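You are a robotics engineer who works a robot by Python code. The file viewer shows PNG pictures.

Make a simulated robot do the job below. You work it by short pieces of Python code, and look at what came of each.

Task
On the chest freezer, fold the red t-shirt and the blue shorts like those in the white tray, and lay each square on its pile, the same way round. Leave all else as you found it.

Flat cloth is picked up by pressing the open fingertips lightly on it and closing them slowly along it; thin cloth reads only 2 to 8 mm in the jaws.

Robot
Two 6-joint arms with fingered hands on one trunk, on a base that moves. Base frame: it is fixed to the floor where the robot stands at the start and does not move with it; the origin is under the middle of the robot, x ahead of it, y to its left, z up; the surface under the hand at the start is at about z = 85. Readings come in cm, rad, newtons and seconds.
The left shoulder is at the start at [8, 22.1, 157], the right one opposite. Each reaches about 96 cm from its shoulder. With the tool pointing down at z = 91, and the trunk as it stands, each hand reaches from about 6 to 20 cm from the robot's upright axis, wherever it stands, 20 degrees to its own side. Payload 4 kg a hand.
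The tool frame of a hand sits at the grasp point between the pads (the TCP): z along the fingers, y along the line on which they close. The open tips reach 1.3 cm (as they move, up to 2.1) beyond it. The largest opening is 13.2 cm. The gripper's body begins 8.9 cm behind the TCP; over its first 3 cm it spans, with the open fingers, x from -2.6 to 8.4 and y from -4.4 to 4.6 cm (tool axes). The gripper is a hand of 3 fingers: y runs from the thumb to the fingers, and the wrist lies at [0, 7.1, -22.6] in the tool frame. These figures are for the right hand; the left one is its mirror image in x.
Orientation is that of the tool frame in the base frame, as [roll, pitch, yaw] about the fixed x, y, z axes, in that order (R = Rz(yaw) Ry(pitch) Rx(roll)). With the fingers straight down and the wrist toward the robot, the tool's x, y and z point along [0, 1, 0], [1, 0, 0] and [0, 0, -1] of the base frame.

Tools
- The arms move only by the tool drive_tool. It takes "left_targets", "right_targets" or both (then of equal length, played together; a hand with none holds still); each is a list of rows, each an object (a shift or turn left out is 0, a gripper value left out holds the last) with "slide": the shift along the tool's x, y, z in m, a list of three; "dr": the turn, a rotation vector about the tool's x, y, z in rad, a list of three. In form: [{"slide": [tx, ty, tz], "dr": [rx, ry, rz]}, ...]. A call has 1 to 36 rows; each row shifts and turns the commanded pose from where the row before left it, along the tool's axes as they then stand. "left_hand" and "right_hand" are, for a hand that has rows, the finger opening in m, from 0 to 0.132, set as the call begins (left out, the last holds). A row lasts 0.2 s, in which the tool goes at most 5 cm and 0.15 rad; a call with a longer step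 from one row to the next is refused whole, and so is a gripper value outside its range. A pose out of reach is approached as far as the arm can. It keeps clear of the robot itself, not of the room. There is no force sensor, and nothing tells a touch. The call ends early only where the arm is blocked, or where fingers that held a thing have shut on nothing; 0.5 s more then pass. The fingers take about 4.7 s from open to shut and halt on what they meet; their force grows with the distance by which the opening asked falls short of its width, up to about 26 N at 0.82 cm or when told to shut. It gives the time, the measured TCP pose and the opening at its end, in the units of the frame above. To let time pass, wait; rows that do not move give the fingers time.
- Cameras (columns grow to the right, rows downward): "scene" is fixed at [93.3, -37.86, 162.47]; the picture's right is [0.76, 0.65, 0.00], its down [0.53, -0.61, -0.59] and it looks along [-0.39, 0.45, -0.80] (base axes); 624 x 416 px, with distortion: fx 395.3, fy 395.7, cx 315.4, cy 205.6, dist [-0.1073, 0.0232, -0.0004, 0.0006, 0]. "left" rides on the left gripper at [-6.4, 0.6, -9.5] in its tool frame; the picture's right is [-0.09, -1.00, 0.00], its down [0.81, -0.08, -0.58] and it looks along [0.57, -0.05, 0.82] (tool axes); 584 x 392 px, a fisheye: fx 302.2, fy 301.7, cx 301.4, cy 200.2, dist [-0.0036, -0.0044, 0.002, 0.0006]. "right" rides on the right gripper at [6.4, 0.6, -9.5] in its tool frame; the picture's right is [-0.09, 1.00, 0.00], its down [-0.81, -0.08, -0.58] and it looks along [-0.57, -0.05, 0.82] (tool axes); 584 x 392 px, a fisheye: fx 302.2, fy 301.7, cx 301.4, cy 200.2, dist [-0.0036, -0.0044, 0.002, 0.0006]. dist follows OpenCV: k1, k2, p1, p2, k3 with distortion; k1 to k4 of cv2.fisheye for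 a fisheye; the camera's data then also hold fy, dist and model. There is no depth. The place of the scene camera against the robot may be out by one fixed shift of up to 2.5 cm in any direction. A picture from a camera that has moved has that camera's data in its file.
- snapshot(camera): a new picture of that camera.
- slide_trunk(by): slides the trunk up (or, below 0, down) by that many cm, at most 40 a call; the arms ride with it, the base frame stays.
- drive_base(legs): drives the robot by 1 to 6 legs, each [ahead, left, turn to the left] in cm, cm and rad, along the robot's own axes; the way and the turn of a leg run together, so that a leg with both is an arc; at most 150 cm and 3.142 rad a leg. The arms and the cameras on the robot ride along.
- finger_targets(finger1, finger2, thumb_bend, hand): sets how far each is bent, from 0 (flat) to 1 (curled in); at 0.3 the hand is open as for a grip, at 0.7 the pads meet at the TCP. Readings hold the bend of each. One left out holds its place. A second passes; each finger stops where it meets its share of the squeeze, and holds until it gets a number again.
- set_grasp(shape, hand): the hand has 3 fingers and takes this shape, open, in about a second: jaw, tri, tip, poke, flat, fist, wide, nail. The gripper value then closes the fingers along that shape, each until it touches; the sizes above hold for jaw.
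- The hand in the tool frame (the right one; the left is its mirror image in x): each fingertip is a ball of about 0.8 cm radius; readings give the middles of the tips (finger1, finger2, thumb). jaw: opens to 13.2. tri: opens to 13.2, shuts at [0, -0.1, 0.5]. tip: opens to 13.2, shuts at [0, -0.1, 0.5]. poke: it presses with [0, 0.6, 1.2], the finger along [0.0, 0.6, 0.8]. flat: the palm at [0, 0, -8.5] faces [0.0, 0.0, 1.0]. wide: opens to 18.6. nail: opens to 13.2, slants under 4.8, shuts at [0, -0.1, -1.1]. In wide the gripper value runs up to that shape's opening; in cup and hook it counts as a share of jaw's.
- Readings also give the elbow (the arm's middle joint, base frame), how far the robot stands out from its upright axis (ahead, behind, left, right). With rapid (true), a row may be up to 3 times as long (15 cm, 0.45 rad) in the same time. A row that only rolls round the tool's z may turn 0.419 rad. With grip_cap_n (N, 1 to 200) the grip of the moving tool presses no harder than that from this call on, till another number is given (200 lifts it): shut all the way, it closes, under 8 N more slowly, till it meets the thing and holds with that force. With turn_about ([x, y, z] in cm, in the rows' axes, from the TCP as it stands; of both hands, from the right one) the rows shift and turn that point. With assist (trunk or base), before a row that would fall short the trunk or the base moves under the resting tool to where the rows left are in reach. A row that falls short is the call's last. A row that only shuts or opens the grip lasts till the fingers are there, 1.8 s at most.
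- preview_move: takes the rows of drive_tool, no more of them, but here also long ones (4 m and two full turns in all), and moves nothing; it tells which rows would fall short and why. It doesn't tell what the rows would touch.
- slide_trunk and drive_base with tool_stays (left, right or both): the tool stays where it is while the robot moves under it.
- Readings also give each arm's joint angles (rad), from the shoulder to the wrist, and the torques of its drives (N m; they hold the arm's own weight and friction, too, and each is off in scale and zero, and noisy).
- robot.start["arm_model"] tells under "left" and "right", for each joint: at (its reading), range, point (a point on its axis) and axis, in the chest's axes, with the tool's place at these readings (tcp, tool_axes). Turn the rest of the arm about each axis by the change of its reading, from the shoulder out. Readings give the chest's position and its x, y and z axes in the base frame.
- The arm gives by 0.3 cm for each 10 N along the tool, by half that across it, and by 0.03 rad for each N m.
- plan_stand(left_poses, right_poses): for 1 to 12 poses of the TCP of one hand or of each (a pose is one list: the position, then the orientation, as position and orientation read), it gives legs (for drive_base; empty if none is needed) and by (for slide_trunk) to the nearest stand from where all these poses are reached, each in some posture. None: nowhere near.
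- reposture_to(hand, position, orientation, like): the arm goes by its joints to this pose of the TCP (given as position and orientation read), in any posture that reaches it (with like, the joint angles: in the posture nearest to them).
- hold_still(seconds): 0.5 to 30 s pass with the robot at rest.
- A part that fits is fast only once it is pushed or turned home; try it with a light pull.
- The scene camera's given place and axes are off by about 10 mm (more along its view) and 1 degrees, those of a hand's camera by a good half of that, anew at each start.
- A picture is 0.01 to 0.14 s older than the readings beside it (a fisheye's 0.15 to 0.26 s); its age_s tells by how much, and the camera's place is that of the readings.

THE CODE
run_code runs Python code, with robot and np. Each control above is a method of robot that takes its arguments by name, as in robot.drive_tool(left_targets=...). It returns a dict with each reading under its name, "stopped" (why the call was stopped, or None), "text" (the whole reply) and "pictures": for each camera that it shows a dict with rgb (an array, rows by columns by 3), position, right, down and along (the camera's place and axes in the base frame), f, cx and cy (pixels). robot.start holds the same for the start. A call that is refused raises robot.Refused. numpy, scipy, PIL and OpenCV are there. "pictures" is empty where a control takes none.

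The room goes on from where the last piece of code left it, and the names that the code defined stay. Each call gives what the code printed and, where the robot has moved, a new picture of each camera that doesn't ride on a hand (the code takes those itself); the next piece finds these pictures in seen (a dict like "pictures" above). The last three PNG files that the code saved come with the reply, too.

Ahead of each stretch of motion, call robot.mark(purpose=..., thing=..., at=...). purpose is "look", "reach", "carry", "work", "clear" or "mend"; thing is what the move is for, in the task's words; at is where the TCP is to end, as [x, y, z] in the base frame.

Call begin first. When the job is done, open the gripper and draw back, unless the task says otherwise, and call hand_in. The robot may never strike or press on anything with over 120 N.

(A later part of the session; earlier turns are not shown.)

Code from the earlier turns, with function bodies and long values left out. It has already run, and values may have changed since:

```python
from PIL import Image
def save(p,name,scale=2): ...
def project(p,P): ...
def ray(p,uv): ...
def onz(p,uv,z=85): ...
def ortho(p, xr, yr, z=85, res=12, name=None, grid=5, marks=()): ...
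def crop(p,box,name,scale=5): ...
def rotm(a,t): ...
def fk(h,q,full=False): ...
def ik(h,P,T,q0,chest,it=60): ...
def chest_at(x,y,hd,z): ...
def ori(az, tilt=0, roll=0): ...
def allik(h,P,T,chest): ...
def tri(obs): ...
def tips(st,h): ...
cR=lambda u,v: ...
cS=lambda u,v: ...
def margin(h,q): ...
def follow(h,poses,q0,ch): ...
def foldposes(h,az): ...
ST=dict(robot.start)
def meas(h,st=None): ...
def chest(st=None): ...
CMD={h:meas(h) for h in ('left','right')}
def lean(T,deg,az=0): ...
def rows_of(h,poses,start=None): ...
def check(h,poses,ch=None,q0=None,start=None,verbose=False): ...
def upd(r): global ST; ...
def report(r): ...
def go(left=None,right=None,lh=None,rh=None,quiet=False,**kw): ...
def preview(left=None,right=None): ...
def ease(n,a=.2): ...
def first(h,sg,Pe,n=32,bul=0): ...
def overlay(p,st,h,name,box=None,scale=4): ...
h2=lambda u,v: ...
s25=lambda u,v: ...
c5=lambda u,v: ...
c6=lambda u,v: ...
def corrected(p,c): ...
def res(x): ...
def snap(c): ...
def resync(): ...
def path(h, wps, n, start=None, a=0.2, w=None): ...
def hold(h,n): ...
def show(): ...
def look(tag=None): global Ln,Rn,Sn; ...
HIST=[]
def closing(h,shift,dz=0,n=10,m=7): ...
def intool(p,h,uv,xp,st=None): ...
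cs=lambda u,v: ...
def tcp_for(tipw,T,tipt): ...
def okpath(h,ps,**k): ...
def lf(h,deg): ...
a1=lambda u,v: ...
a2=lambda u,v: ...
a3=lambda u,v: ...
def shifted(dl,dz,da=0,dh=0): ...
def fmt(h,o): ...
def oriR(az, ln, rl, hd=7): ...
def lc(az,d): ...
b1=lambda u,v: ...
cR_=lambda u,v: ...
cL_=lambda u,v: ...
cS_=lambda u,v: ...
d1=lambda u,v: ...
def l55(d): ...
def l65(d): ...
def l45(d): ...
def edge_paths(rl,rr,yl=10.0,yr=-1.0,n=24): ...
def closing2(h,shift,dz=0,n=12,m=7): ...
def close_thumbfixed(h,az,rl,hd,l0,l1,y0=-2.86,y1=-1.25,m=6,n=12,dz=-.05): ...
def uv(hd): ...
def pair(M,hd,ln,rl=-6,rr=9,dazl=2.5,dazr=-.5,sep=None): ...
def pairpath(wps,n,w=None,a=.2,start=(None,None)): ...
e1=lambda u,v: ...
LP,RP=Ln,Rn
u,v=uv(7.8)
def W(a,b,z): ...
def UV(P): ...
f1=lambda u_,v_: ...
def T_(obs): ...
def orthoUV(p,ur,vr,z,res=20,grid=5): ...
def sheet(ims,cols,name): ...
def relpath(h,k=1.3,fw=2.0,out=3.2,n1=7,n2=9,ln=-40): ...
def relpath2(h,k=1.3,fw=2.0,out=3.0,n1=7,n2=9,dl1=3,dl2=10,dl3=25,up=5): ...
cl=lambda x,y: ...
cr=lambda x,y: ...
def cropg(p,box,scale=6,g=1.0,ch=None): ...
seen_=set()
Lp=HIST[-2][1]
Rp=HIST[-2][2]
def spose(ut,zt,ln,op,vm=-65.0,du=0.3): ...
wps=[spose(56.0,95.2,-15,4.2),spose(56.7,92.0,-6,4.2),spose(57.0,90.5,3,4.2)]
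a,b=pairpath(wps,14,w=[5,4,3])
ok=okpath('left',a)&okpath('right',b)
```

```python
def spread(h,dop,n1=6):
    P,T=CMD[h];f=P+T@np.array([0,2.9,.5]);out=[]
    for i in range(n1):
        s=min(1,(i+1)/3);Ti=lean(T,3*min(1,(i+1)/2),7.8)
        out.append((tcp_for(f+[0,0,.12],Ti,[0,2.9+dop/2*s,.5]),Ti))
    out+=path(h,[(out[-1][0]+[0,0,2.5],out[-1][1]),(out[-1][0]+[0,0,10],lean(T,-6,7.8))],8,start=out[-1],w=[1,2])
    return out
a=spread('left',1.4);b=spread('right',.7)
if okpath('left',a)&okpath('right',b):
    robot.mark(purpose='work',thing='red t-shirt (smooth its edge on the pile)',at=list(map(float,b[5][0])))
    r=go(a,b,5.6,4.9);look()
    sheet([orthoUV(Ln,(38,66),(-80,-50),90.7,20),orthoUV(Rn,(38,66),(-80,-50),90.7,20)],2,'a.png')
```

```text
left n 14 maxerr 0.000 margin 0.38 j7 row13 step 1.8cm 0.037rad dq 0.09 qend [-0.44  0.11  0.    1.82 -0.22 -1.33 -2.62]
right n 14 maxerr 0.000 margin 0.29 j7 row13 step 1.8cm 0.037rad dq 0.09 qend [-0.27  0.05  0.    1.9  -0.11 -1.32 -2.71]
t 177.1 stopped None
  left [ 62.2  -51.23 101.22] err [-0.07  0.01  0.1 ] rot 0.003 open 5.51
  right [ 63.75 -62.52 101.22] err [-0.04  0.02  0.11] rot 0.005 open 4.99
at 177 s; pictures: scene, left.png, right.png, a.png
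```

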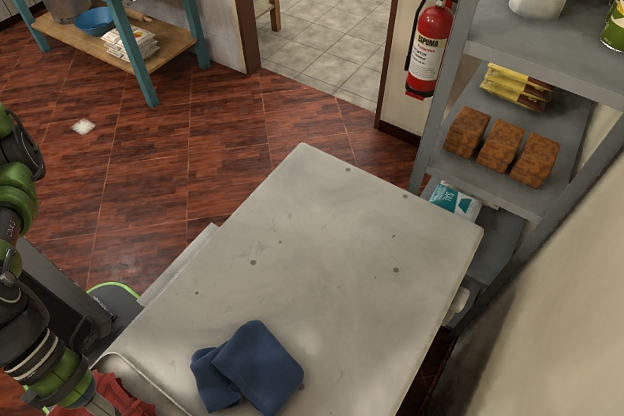

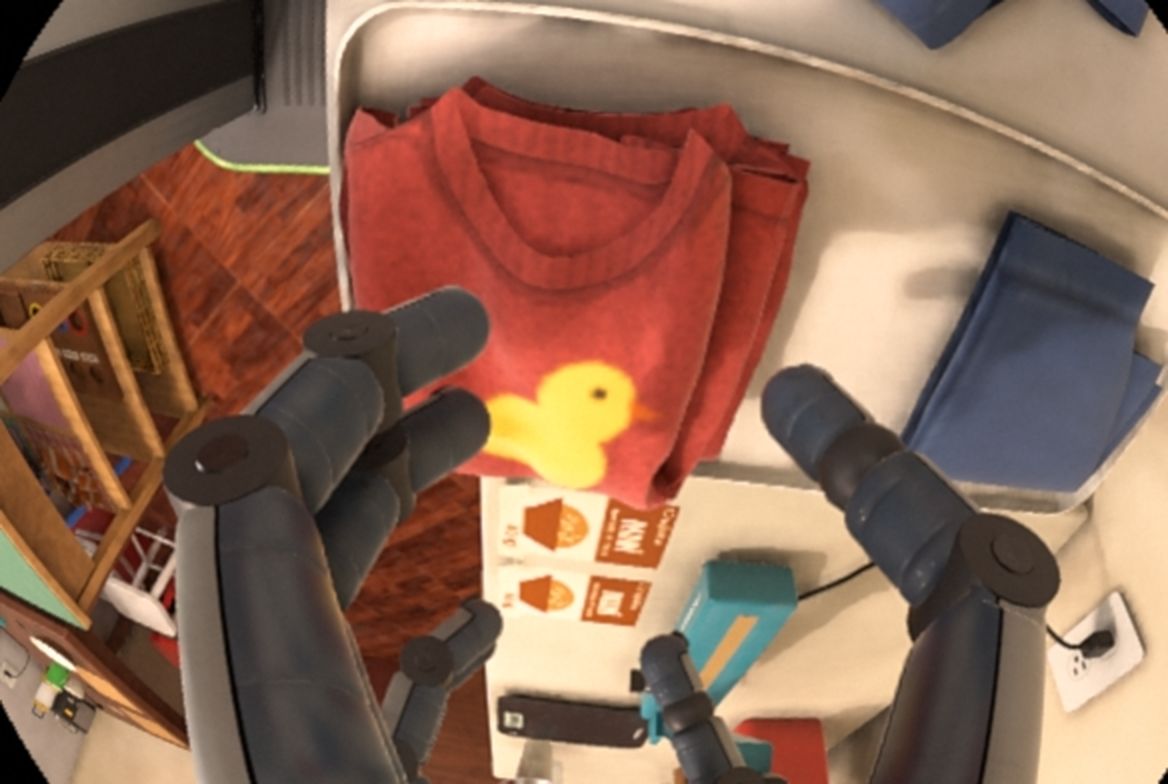

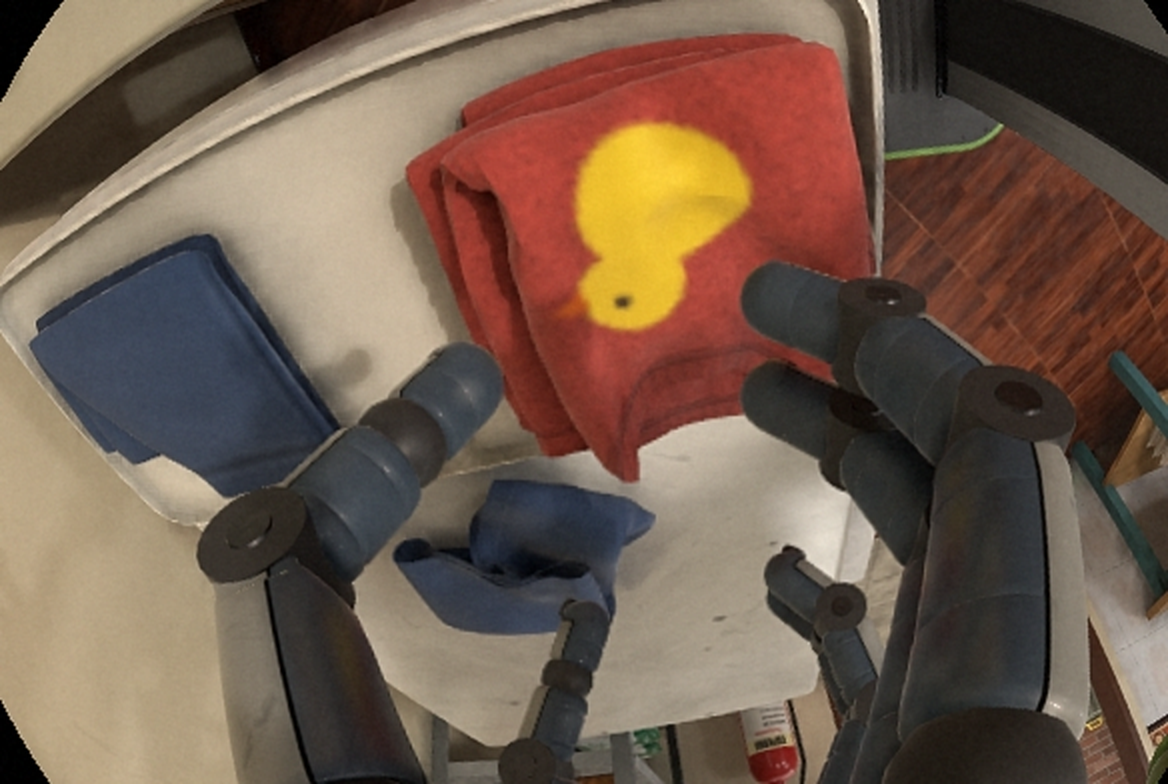

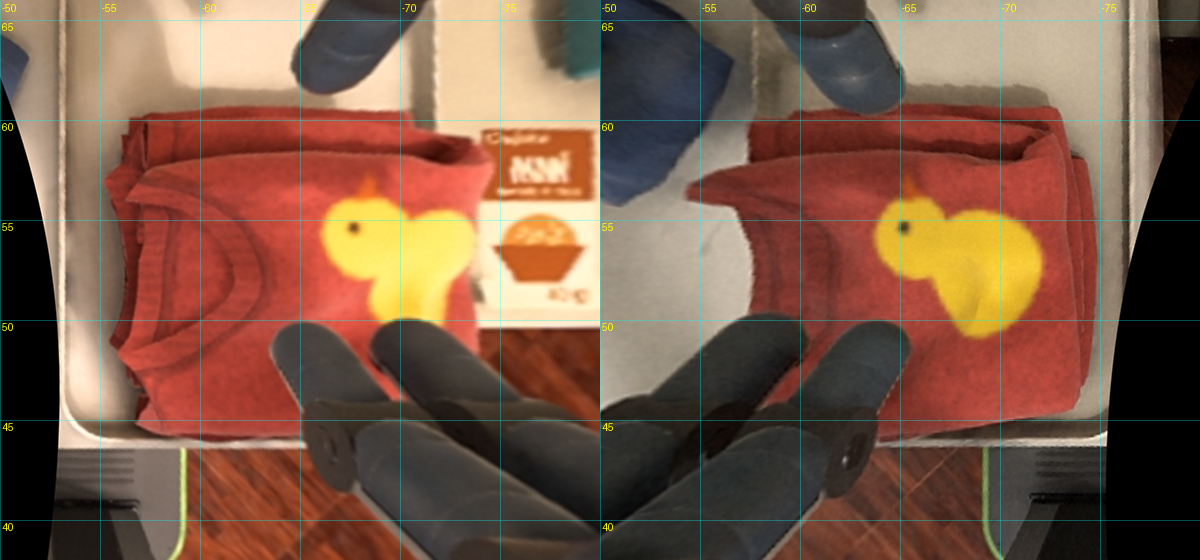

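```python
for n,a_,b_ in [('eye',(598,394),(623,301)),('beak',(655,416),(556,317)),('collar far',(694,130),(634,481)),('hem far corner',(803,181),(549,455)),('pile far corner',(808,160),(541,450))]:
    X,e=tri([(Ln,h2(*a_)),(Rn,h2(*b_))]);print(n,UV(X),e)
crop(Sn,(170,300,330,416),'a.png',7)
crop(Rn,(185,225,340,330),'b.png',7)
ims=[]
for i,(s,L_,R_,S_) in enumerate(HIST):
    for nm,p in (('L',L_),('R',R_)):
        q=project(p,np.array([71,-33,87.]))
        d=np.array([71,-33,87.])-p['position']
        if 20<q[0]<564 and 20<q[1]<372 and d@p['along']>0: print(i,nm,np.round(q),np.round(p['position'],1),round(np.linalg.norm(d),1))
```

```text
eye [ 54.53 -66.36  92.37] [0.5, 0.5]
beak [ 56.86 -66.67  92.81] [1.4, 1.5]
collar far [ 56.01 -55.99  92.04] [1.4, 0.9]
hem far corner [ 60.02 -57.29  90.44] [2.0, 1.4]
pile far corner [ 60.45 -56.76  89.43] [0.1, 0.1]
6 L [167. 371.] [ 80.6  10.8 102.5] 47.4
14 L [284. 366.] [ 56.   10.7 100.1] 48.0
15 R [100.  85.] [ 52.4 -32.1 105. ] 25.9
16 L [ 66. 182.] [ 63.3 -18.6  99.2] 20.4
16 R [181. 155.] [ 53.4 -41.6 109.9] 30.1
17 R [181. 154.] [ 53.4 -41.5 109.9] 30.1
18 L [113.  87.] [ 60.   11.1 101.1] 47.6
18 R [180. 154.] [ 53.4 -41.5 109.9] 30.1
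19 L [94. 82.] [ 59.5  16.  101.4] 52.4
19 R [180. 154.] [ 53.4 -41.5 109.9] 30.1
20 R [181. 154.] [ 53.4 -41.5 109.9] 30.1
21 R [181. 154.] [ 53.4 -41.5 109.9] 30.1
22 R [181. 154.] [ 53.4 -41.5 109.9] 30.1
23 L [ 60. 201.] [70.1 18.1 97.9] 52.2
23 R [180. 154.] [ 53.4 -41.5 109.9] 30.1
24 L [ 55. 223.] [ 66.3  19.6 103.2] 55.2
24 R [180. 154.] [ 53.4 -41.5 109.9] 30.1
25 R [180. 154.] [ 53.4 -41.5 109.9] 30.1
28 L [365. 300.] [ 51.8   1.3 109.1] 45.1
29 R [217. 263.] [ 56.  -71.3 114.5] 49.5
30 R [137. 366.] [ 59.3 -71.8 110. ] 46.6
36 R [239. 340.] [ 73.7 -68.7 105.8] 40.5
37 R [264. 338.] [ 63.1 -70.5 100.5] 40.6
38 R [264. 284.] [ 64.4 -70.4 110.3] 44.5
at 177 s; pictures: a.png, b.png
```

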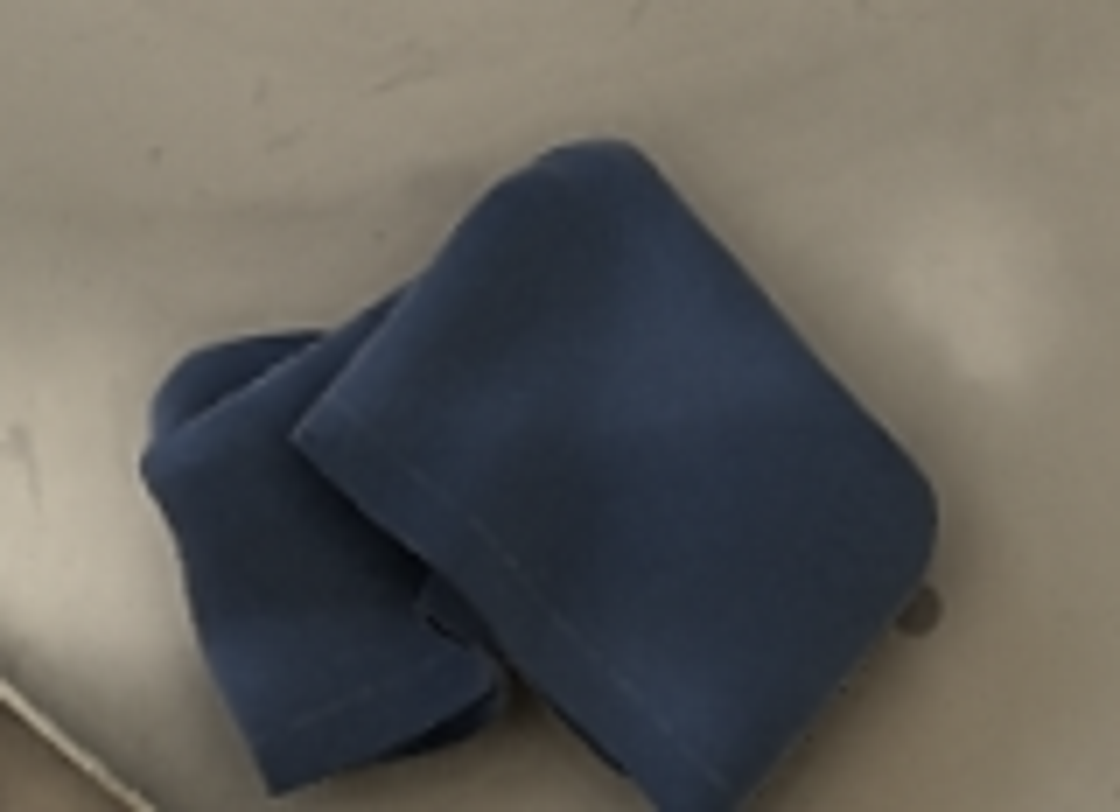

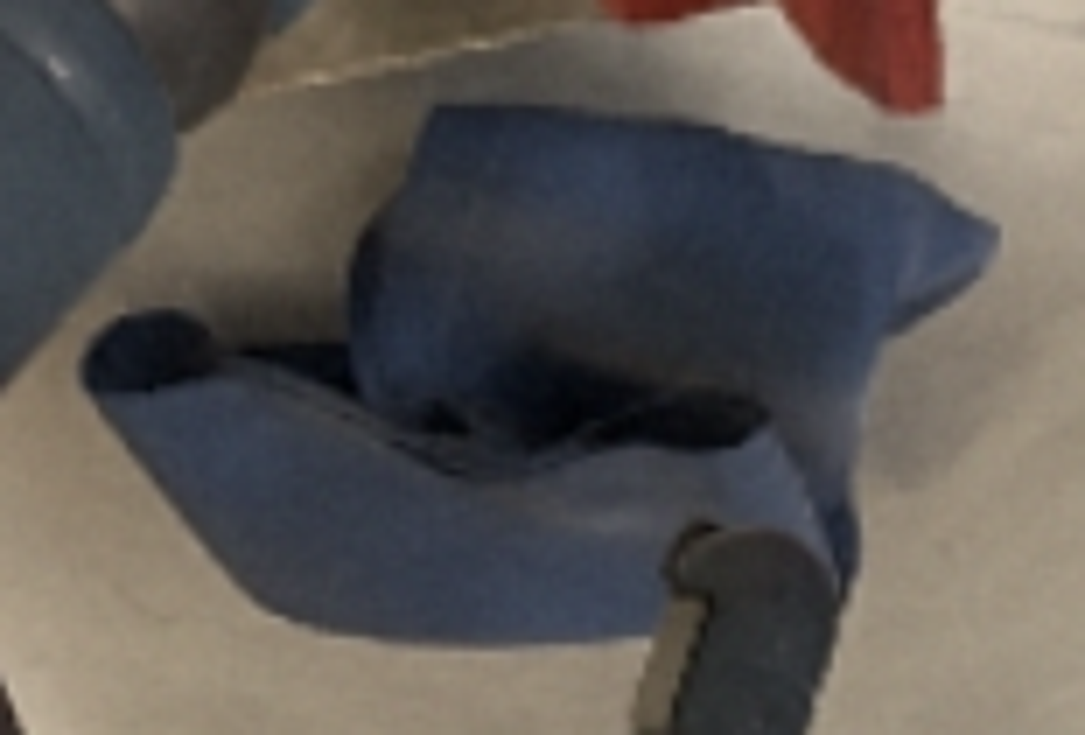

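```python
def around(p,X,rad,size=560,g=.7):
    q=project(p,np.array(X,float));d=np.linalg.norm(np.array(X)-p['position']);r_=int(p['f']*rad/d)
    box=(int(q[0])-r_,int(q[1])-r_,int(q[0])+r_,int(q[1])+r_)
    im=Image.fromarray((255*(p['rgb']/255.)**g).astype(np.uint8)).crop(box).resize((size,size),Image.BICUBIC)
    return im,box
C0=[71,-33,87]
sheet([around(HIST[i][k][0] if False else HIST[i][k],C0,14)[0] for i,k in ((15,2),(16,1),(17,2),(36,2))],2,'a.png')
sheet([around(HIST[i][k],C0,14)[0] for i,k in ((18,1),(24,1),(28,1),(29,2))],2,'b.png')
```

```text
at 177 s; pictures: a.png, b.png
```

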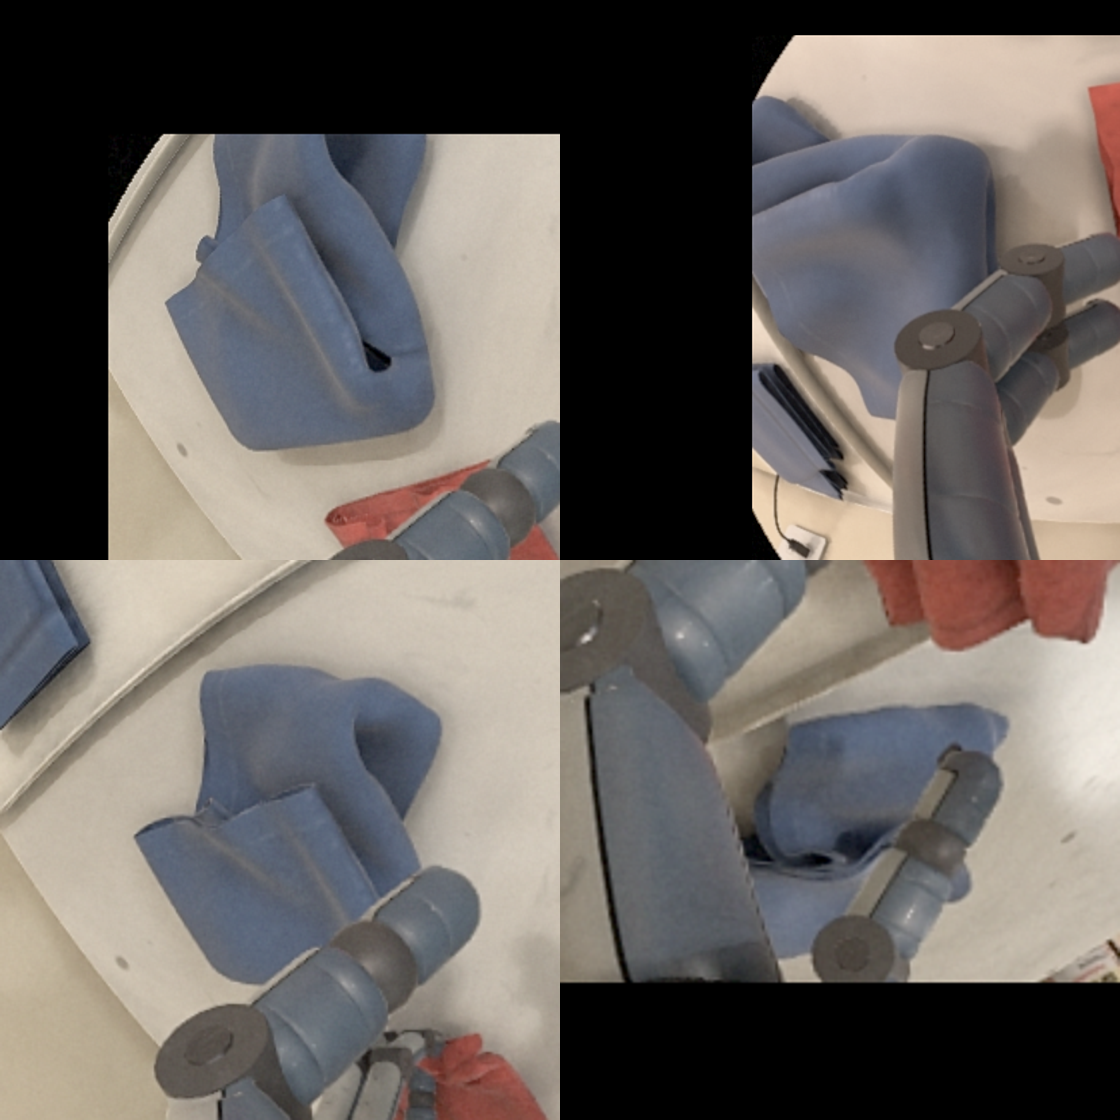

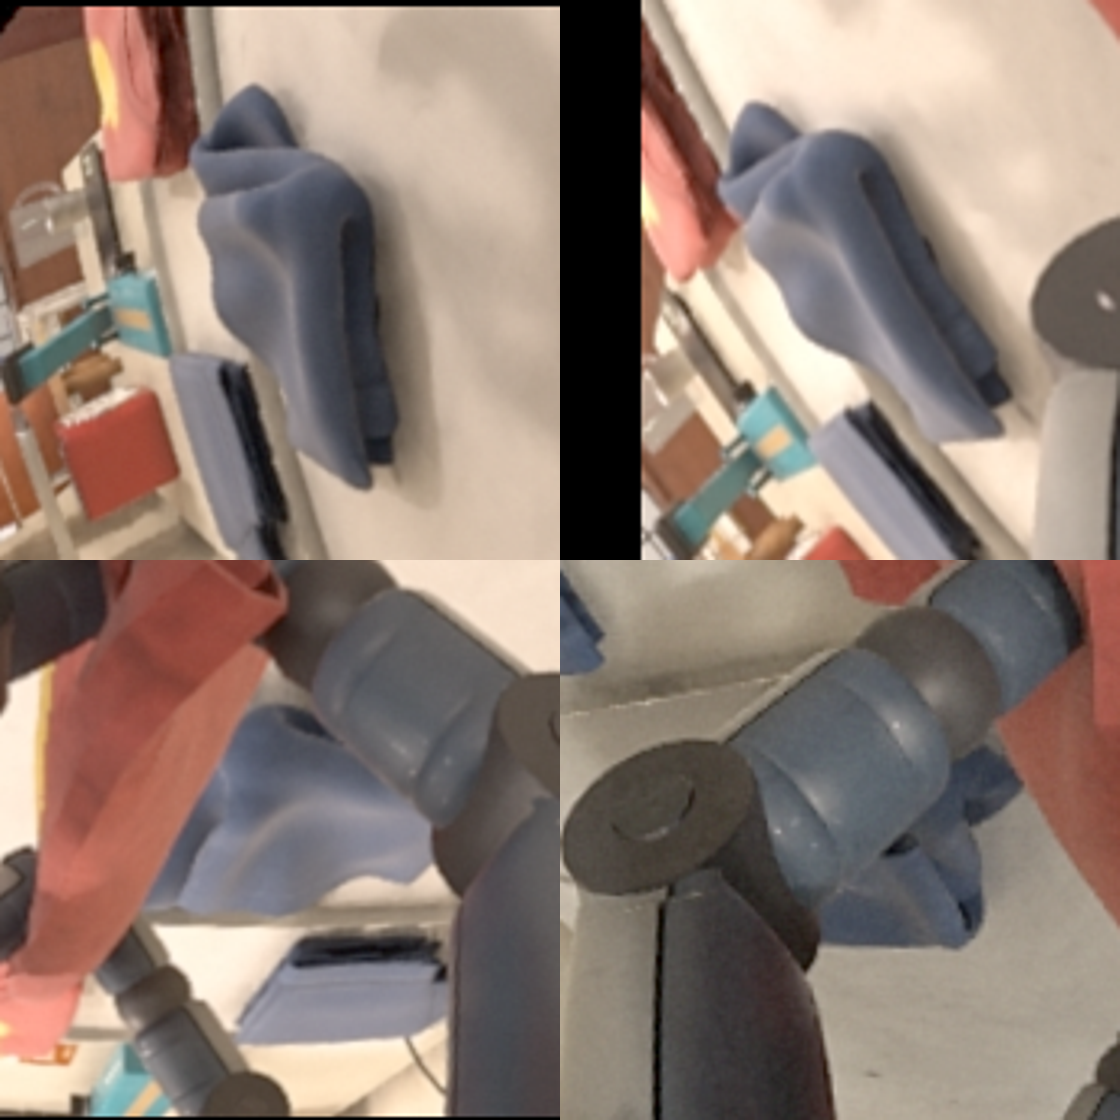

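```python
def gam(p,g=.6):
    q=dict(p);q['rgb']=(255*(p['rgb']/255.)**g).astype(np.uint8);return q
sheet([ortho(gam(p),(56,86),(-47,-19),87.5,20) for p in (Sn,HIST[17][2],HIST[15][2],Rn)],2,'a.png')
sheet([around(HIST[i][k],[74,-25,86.5],9,700,.55)[0] for i,k in ((18,1),(24,1),(19,1),(23,1))],2,'b.png')
```

```text
at 177 s; pictures: a.png, b.png
```

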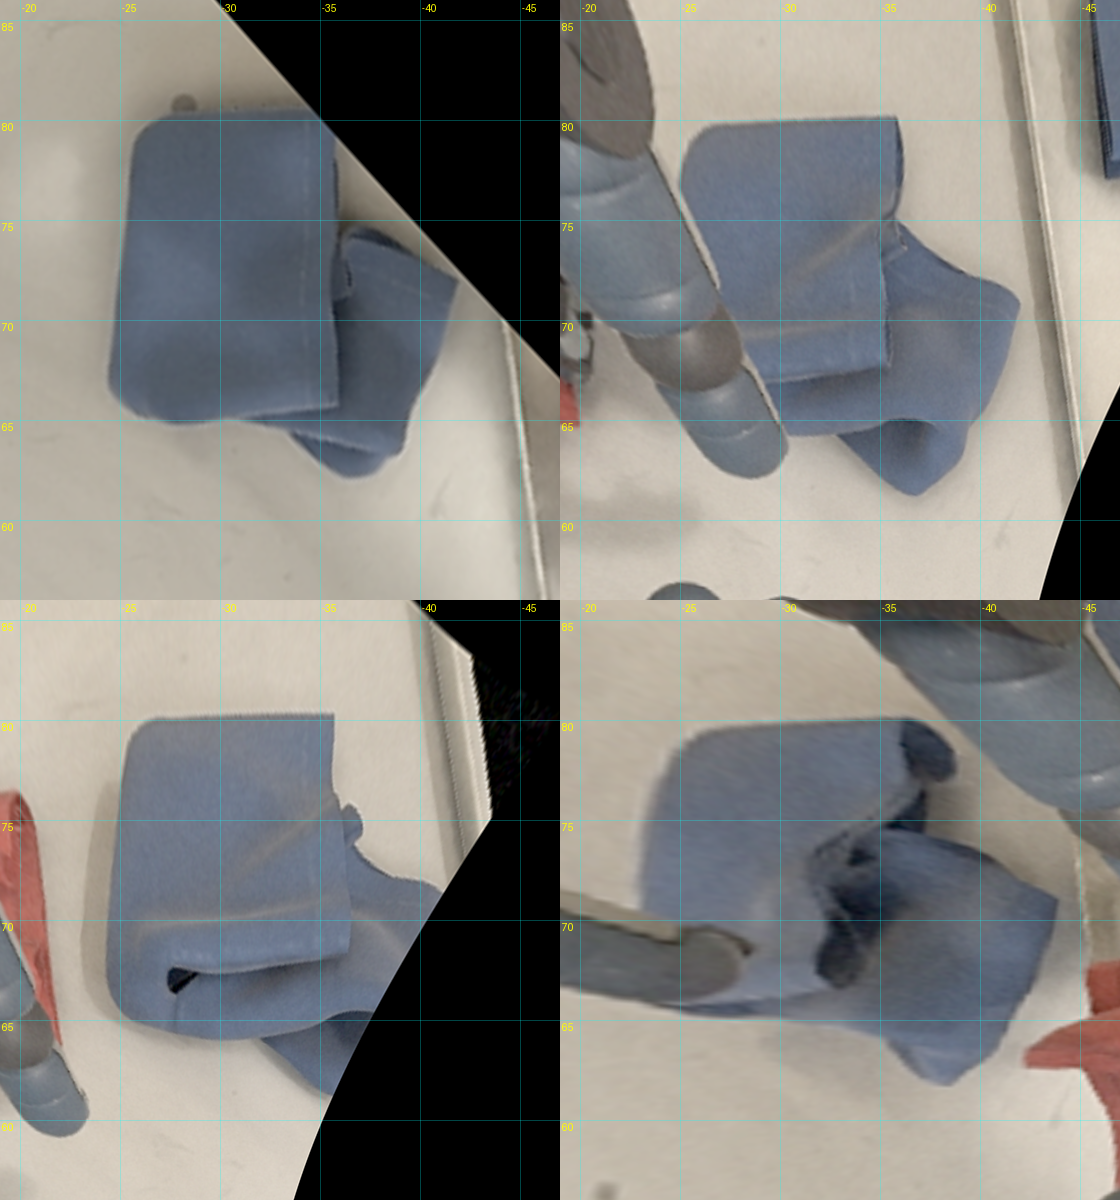

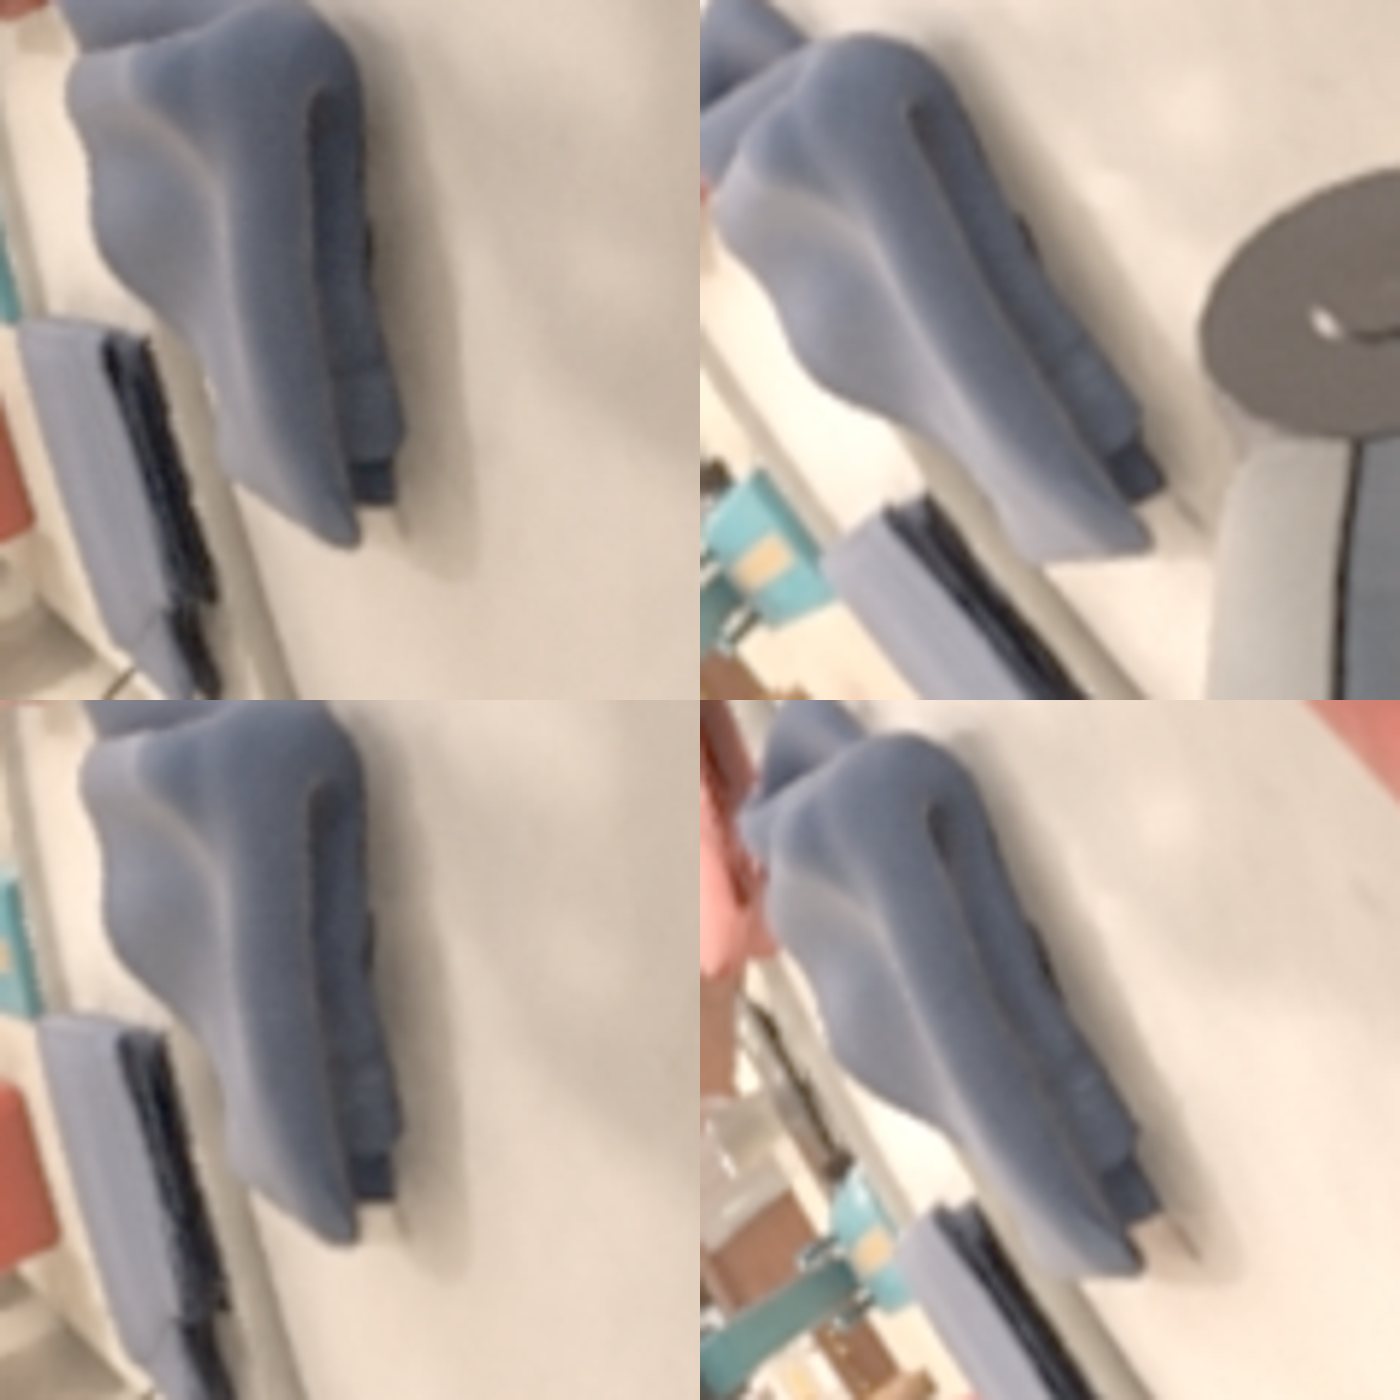

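```python
def frombox(box,size,x,y):
    s=(box[2]-box[0])/size
    return np.array([box[0]+(x+.5)*s-.5,box[1]+(y+.5)*s-.5])
B={i:around(HIST[i][1],[74,-25,86.5],9,700,.55)[1] for i in (18,24,19,23)}
pts={'light end':{18:(402,437),24:(440,415),19:(402,430),23:(438,440)},'dark end low':{18:(395,503),24:(465,483),19:(394,498),23:(458,506)},'dark end up':{18:(360,503),24:(432,502),19:(360,498),23:(430,524)},'A far':{18:(348,547),24:(452,550),19:(348,545),23:(440,572)}}
for n,d in pts.items():
    obs=[(HIST[i][1],frombox(B[i],700,*xy)) for i,xy in d.items()]
    print(n,tri(obs),[np.round(onz(p,q,85.4)[0],1).tolist() for p,q in obs])
print(ST['stands out']);print(robot.start['arm_model']['left'])
sheet([around(Rn,[76,-35,86.5],8,600,.45)[0],around(HIST[36][2],[76,-35,86.5],8,600,.45)[0],around(HIST[37][2],[76,-35,86.5],8,600,.45)[0],around(HIST[30][2],[76,-35,86.5],8,600,.45)[0]],2,'a.png')
```

```text
light end (array([ 76.79, -25.73,  85.29]), [0.7, 1.0, 0.7, 0.9]) [[76.8, -25.6, 85.4], [76.6, -25.1, 85.4], [76.6, -25.4, 85.4], [76.9, -25.6, 85.4]]
dark end low (array([ 78.49, -25.75,  85.78]), [0.9, 0.9, 0.6, 0.3]) [[79.2, -26.9, 85.4], [78.6, -26.4, 85.4], [78.9, -26.9, 85.4], [78.8, -27.1, 85.4]]
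dark end up (array([ 78.61, -26.88,  86.37]), [0.8, 0.8, 0.5, 0.6]) [[80.0, -29.6, 85.4], [79.2, -29.3, 85.4], [79.8, -29.7, 85.4], [79.4, -30.7, 85.4]]
A far (array([ 79.89, -27.21,  86.76]), [1.2, 1.4, 0.8, 0.2]) [[82.1, -31.3, 85.4], [80.8, -30.3, 85.4], [81.9, -31.6, 85.4], [81.1, -32.6, 85.4]]
[58.0, 29.0, 32.0, 31.0]
{'at': [0.71401, 0.57177, 0.0, 0.86237, -0.46897, -1.95634, -0.77388], 'range': [[-1.8675, 1.8675], [-1.15192, 2.16421], [0.0, 0.0], [0.03491, 2.56563], [-2.86234, 2.86234], [-2.00713, 2.00713], [-3.00197, 3.00197]], 'point': [[7.48, 21.96, 10.41], [7.51, 21.97, 0.05], [12.14, 25.97, -9.39], [25.35, 37.37, -29.36], [33.17, 44.14, -34.59], [50.59, 59.23, -37.69], [46.12, 59.22, -43.08]], 'axis': [[-0.0031, -0.0007, 1.0], [0.6549, -0.7557, 0.0015], [0.0, 0.0, 0.0], [0.6549, -0.7557, 0.0015], [-0.7491, -0.6489, 0.1335], [0.539, -0.7141, -0.4466], [0.6386, 0.0008, 0.7695]], 'slides': [False, False, False, False, False, False, False], 'tcp': [43.64, 59.22, -60.29], 'tool_axes': [[-0.0017, 1.0, 0.0004], [1.0, 0.0017, 0.0055], [0.0055, 0.0004, -1.0]]}
at 177 s; pictures: a.png
```

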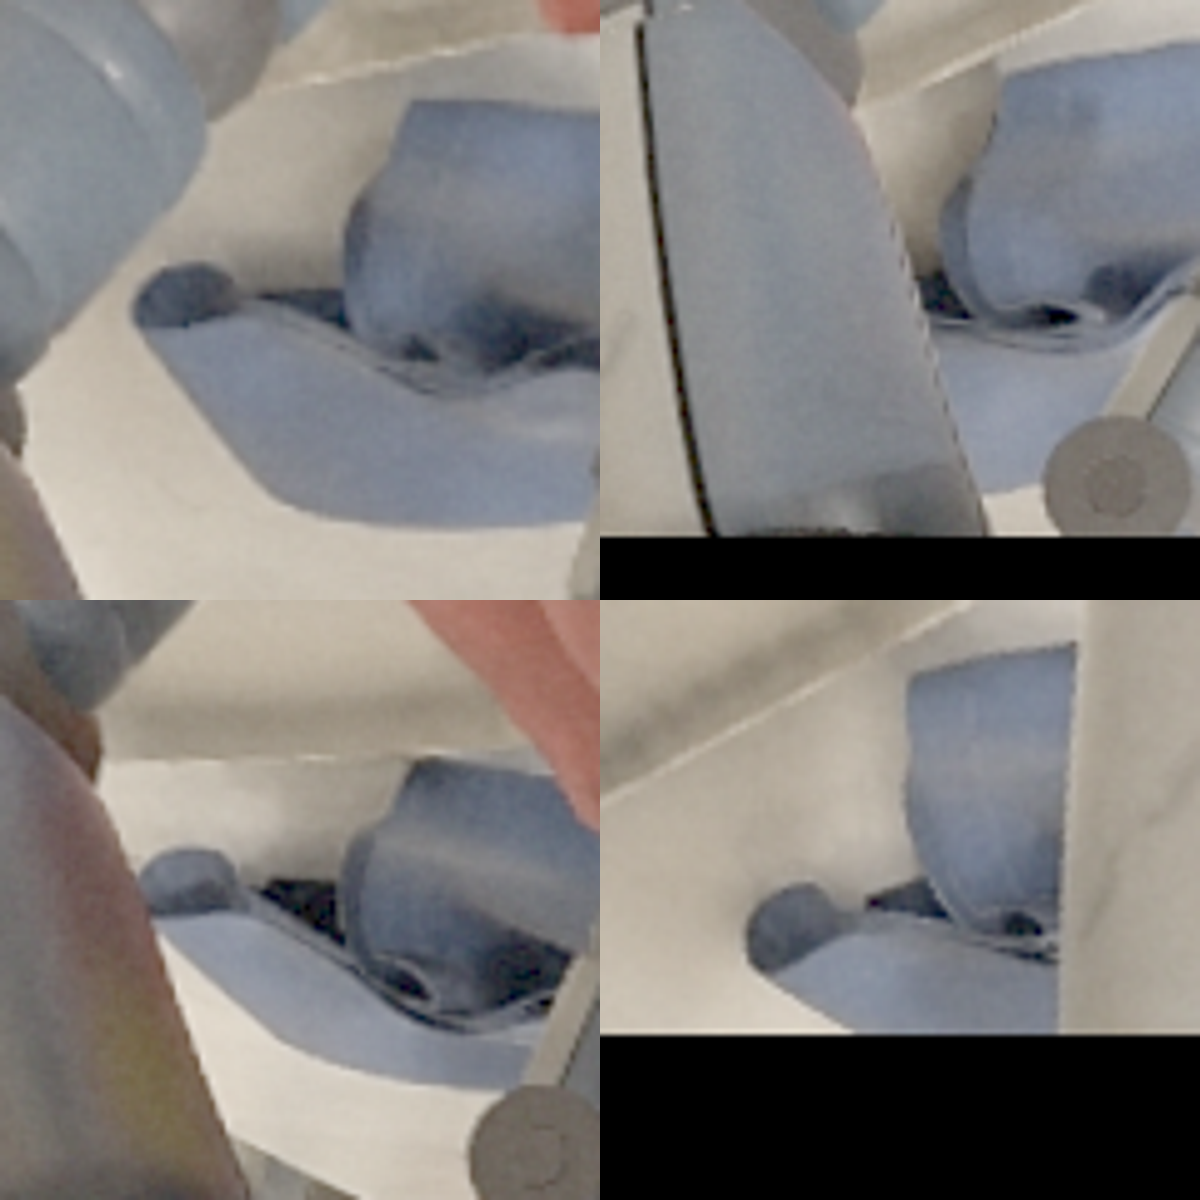

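```python
sheet([orthoUV(gam(p),(66,92),(-78,-52),87.6,22) for p in (LP,RP,Ln,Rn)],2,'a.png')
print([UV(p['position']) for p in (LP,RP,Ln,Rn)])
sheet([around(p,W(78,-65,87),12,600,.55)[0] for p in (LP,RP,Ln,Rn)],2,'b.png')
```

```text
[array([ 45.24, -51.39, 114.17]), array([ 45.84, -78.28, 114.53]), array([ 53.68, -51.79, 110.07]), array([ 54.21, -78.45, 110.3 ])]
at 177 s; pictures: a.png, b.png
```

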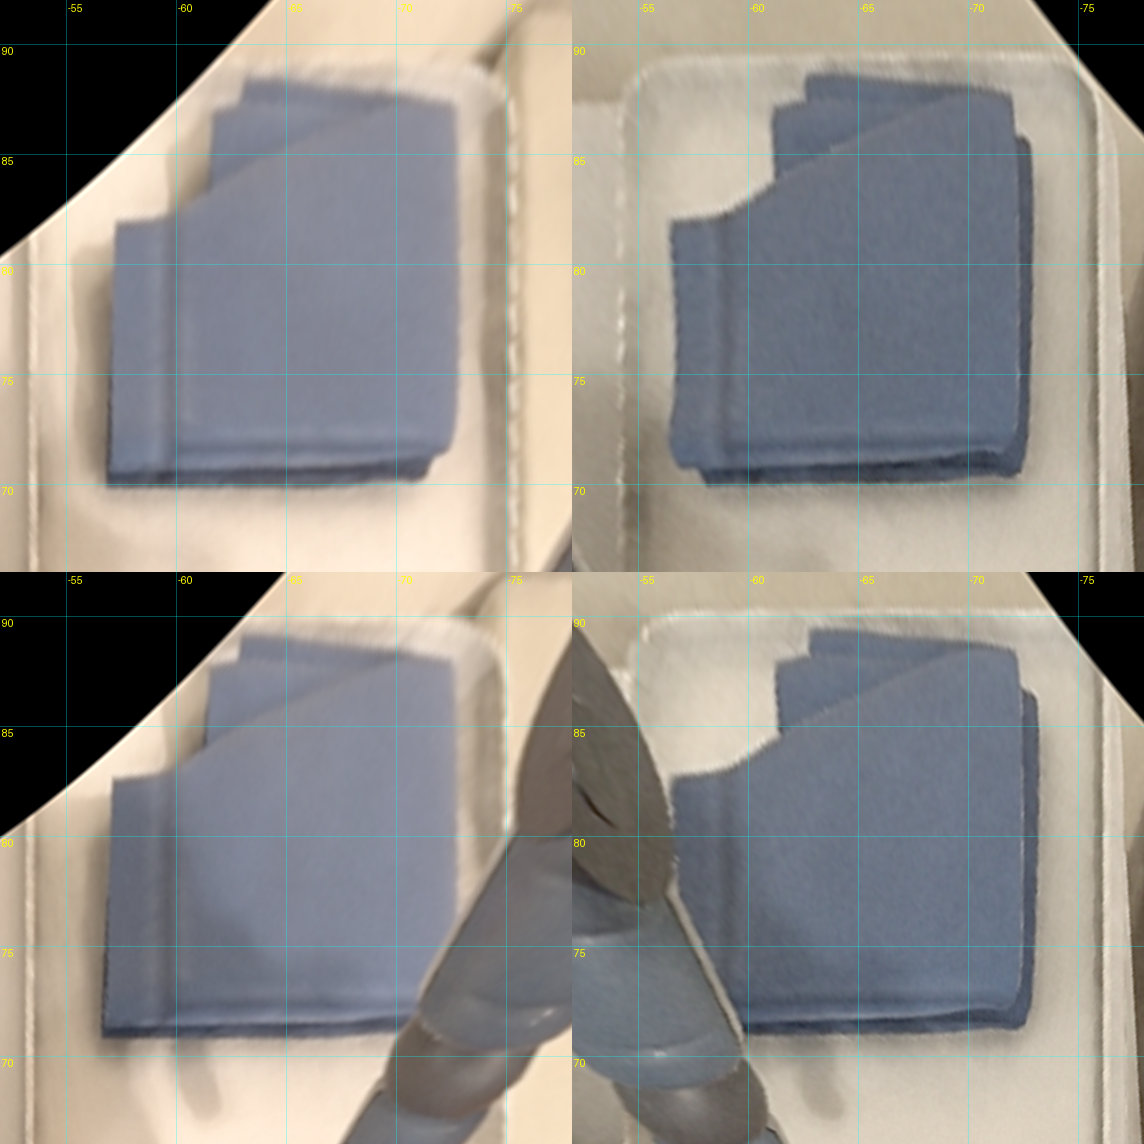

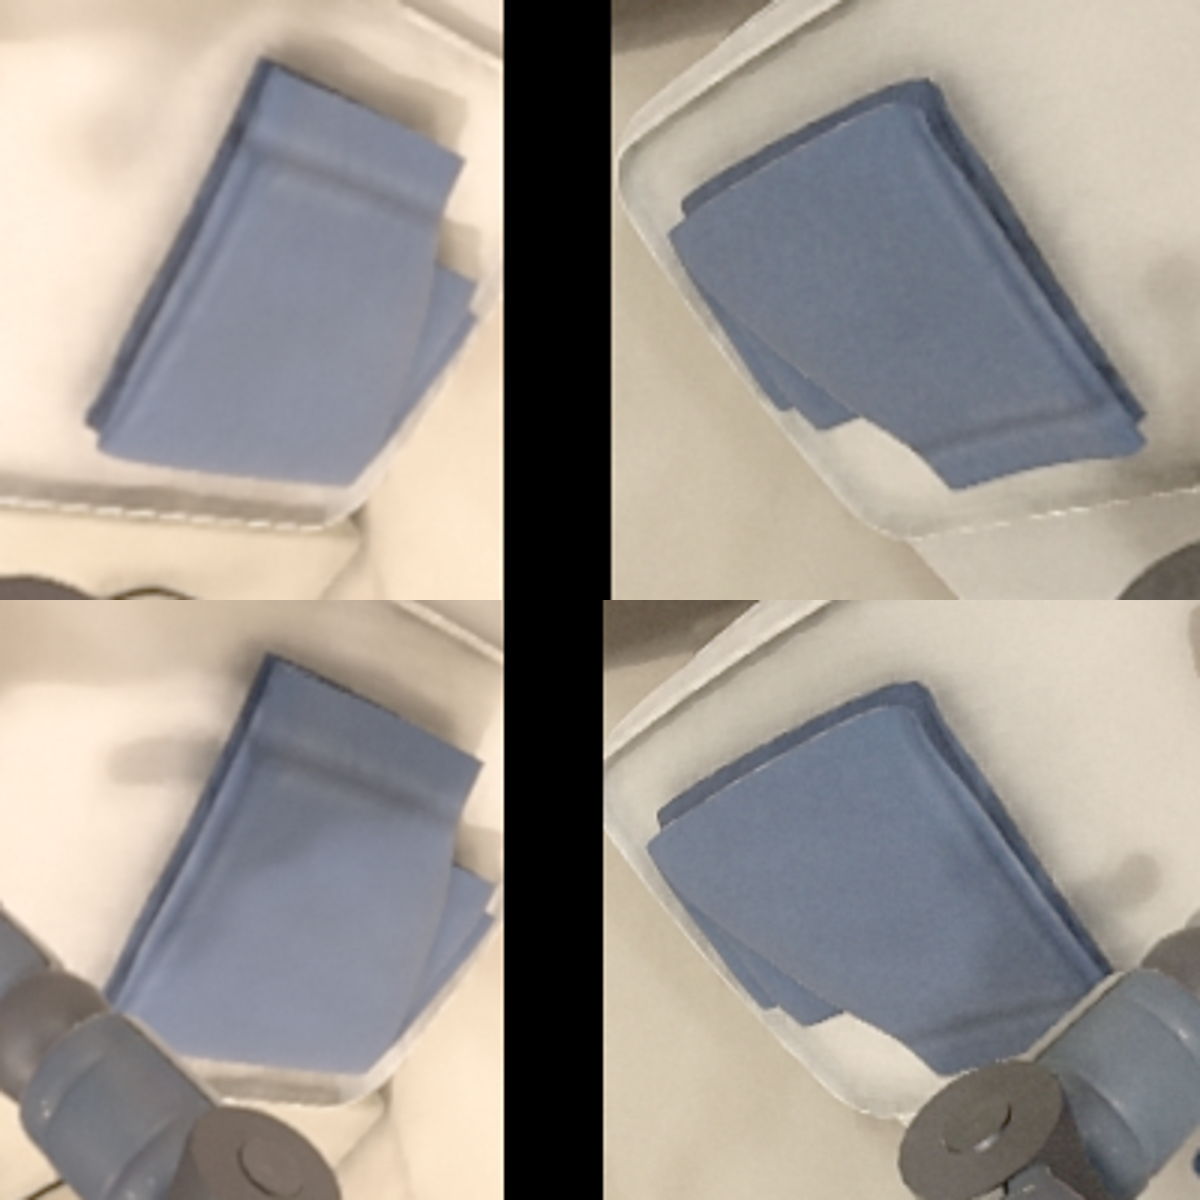

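```python
def chest_at(ub,vb,z,hd=0.13):
    cp,cRm=chest();b=ST['robot x, y, heading'];R_=rotm([0,0,1],hd-b[2])
    off=R_@np.array([cp[0]-b[0],cp[1]-b[1],0])
    return W(ub,vb,z)+off,R_@cRm
def best(h,P,T,ch,q0=None):
    q,e=ik(h,P,T,ST[h+'_joint angles'] if q0 is None else q0,ch,150)
    return q,e,margin(h,q)
def segd(a,b,c,d):
    t=np.linspace(0,1,12)[:,None];A=a+(b-a)*t;B_=c+(d-c)*t
    return np.linalg.norm(A[:,None]-B_[None],axis=2).min()
def caps(h,q,ch):
    P,T,pts,ax=fk(h,q,True);cp,cRm=ch;w=lambda p:cp+cRm@p
    sg=-1 if h=='left' else 1
    tl=lambda x,y,z:w(P+T@np.array([sg*x,y,z]))
    return [(w(pts[1]),w(pts[3]),6.5,'upper'),(w(pts[3]),w(pts[5]),5.5,'fore'),(w(pts[5]),w(pts[6]),5,'wrist'),(w(pts[6]),tl(0,0,-11),4.8,'body'),(tl(0,0,-11),tl(6.4,.6,-10.5),2.3,'cam'),(tl(0,4.5,-7),tl(0,-4.5,-7),2.6,'knuckles'),(tl(0,0,-7),tl(0,0,-1),2.2,'tips')]
def clearance(ql,qr,ch):
    return min((round(segd(a,b,c,d)-r1-r2,1),n1,n2) for a,b,r1,n1 in caps('left',ql,ch) for c,d,r2,n2 in caps('right',qr,ch))
print('now',clearance(np.array(ST['left_joint angles']),np.array(ST['right_joint angles']),chest()))
for vb in (-20,-10):
  for cz in (138,146,154):
    row=[]
    for az,ln in ((98,0),(98,8),(108,0),(118,0),(128,0)):
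        q,e,m=best('right',W(60,-30,86.2),oriR(az,ln,0,7.8),chest_at(10.3,vb,cz));row.append('%d/%d e%.2f m%.2f j%d'%(az,ln,e,m[0],m[1]+1))
    print(vb,cz,row)
```

```text
now (np.float64(4.7), 'body', 'body')
-20 138 ['98/0 e0.08 m0.00 j6', '98/8 e0.00 m0.01 j6', '108/0 e0.00 m0.04 j6', '118/0 e0.00 m0.14 j6', '128/0 e0.00 m0.24 j6']
-20 146 ['98/0 e0.00 m0.11 j6', '98/8 e0.00 m0.18 j6', '108/0 e0.00 m0.21 j6', '118/0 e0.00 m0.31 j6', '128/0 e0.00 m0.42 j6']
-20 154 ['98/0 e0.00 m0.32 j6', '98/8 e0.00 m0.37 j6', '108/0 e0.00 m0.40 j6', '118/0 e0.00 m0.50 j6', '128/0 e0.00 m0.60 j6']
-10 138 ['98/0 e0.00 m0.05 j6', '98/8 e0.00 m0.14 j6', '108/0 e0.00 m0.16 j6', '118/0 e0.00 m0.26 j6', '128/0 e0.00 m0.36 j6']
-10 146 ['98/0 e0.00 m0.23 j6', '98/8 e0.00 m0.31 j6', '108/0 e0.00 m0.33 j6', '118/0 e0.00 m0.44 j6', '128/0 e0.00 m0.55 j6']
-10 154 ['98/0 e0.00 m0.42 j6', '98/8 e0.00 m0.50 j6', '108/0 e0.00 m0.52 j6', '118/0 e0.00 m0.62 j6', '128/0 e0.00 m0.73 j6']
at 177 s; pictures: none, as the robot has not moved
```

```python
KEY=[('A',(np.array([79.2,-34.2,86.4]),oriR(184,0,-6,7.8)),(np.array([66,-48,98.]),oriR(172,0,9,7.8))),
('B',(np.array([78,-28.5,93]),oriR(184,0,-10,7.8)),(np.array([71.3,-39.4,86.2]),oriR(172,0,9,7.8))),
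('mid',(W(76,-30,104),oriR(188,10,-5,7.8)),(W(57,-37,102),oriR(155,5,20,7.8))),
('hang',(W(78,-16,113),oriR(192,20,5,7.8)),(W(48,-16,113),oriR(145,10,35,7.8))),
('half',(W(78,-28,100),oriR(190,12,5,7.8)),(W(48,-28,100),oriR(130,5,30,7.8))),
('end',(W(78,-42,87),oriR(188,8,0,7.8)),(W(48,-42,87),oriR(120,0,25,7.8)))]
for vb,cz in ((-25,146),(-25,152),(-30,148),(-35,150)):
    ch=chest_at(10.3,vb,cz);print(vb,cz)
    for n,l_,r_ in KEY:
        ql,el,ml=best('left',*l_,ch);qr,er,mr=best('right',*r_,ch)
        print('  %-5s L e%.2f m%.2f j%d  R e%.2f m%.2f j%d'%(n,el,ml[0],ml[1]+1,er,mr[0],mr[1]+1),clearance(ql,qr,ch))
```

```text
-25 146
  A     L e0.02 m0.00 j4  R e0.10 m0.00 j7 (np.float64(7.8), 'fore', 'body')
  B     L e0.00 m0.50 j7  R e0.00 m0.12 j7 (np.float64(6.5), 'knuckles', 'body')
  mid   L e0.00 m0.39 j7  R e0.00 m0.10 j4 (np.float64(7.4), 'fore', 'wrist')
  hang  L e0.00 m0.13 j7  R e0.00 m-0.06 j4 (np.float64(-2.7), 'fore', 'knuckles')
  half  L e0.00 m0.43 j7  R e0.00 m0.03 j4 (np.float64(4.0), 'fore', 'body')
  end   L e0.07 m0.15 j4  R e0.00 m0.32 j4 (np.float64(6.4), 'fore', 'fore')
-25 152
  A     L e0.17 m0.15 j4  R e0.13 m0.00 j7 (np.float64(8.9), 'fore', 'body')
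  B     L e0.00 m0.57 j4  R e0.00 m0.12 j7 (np.float64(6.5), 'knuckles', 'body')
  mid   L e0.00 m0.45 j7  R e0.00 m0.22 j4 (np.float64(7.6), 'fore', 'wrist')
  hang  L e0.00 m0.20 j7  R e0.00 m0.02 j4 (np.float64(-1.9), 'fore', 'knuckles')
  half  L e0.00 m0.53 j7  R e0.00 m0.17 j4 (np.float64(4.1), 'fore', 'fore')
  end   L e0.22 m0.15 j4  R e0.00 m0.50 j4 (np.float64(6.8), 'fore', 'fore')
-30 148
  A     L e0.00 m0.26 j4  R e0.00 m0.03 j7 (np.float64(7.9), 'fore', 'body')
  B     L e0.00 m0.41 j7  R e0.00 m0.27 j7 (np.float64(6.5), 'knuckles', 'body')
  mid   L e0.00 m0.31 j7  R e0.00 m0.17 j4 (np.float64(6.9), 'fore', 'wrist')
  hang  L e0.00 m0.07 j7  R e0.00 m0.07 j4 (np.float64(-4.6), 'fore', 'knuckles')
  half  L e0.00 m0.36 j7  R e0.00 m0.14 j4 (np.float64(2.6), 'fore', 'wrist')
  end   L e0.00 m-0.07 j4  R e0.00 m0.39 j4 (np.float64(6.4), 'fore', 'fore')
-35 150
  A     L e0.00 m0.41 j4  R e0.00 m0.17 j7 (np.float64(7.9), 'fore', 'body')
  B     L e0.00 m0.31 j7  R e0.00 m0.43 j7 (np.float64(6.5), 'knuckles', 'body')
  mid   L e0.00 m0.23 j7  R e0.00 m0.27 j4 (np.float64(6.1), 'fore', 'fore')
  hang  L e0.02 m0.00 j7  R e0.00 m0.18 j6 (np.float64(-6.0), 'fore', 'knuckles')
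  half  L e0.00 m0.28 j7  R e0.00 m0.27 j4 (np.float64(0.9), 'fore', 'wrist')
  end   L e0.00 m0.26 j4  R e0.00 m0.49 j4 (np.float64(4.7), 'fore', 'fore')
at 177 s; pictures: none, as the robot has not moved
```

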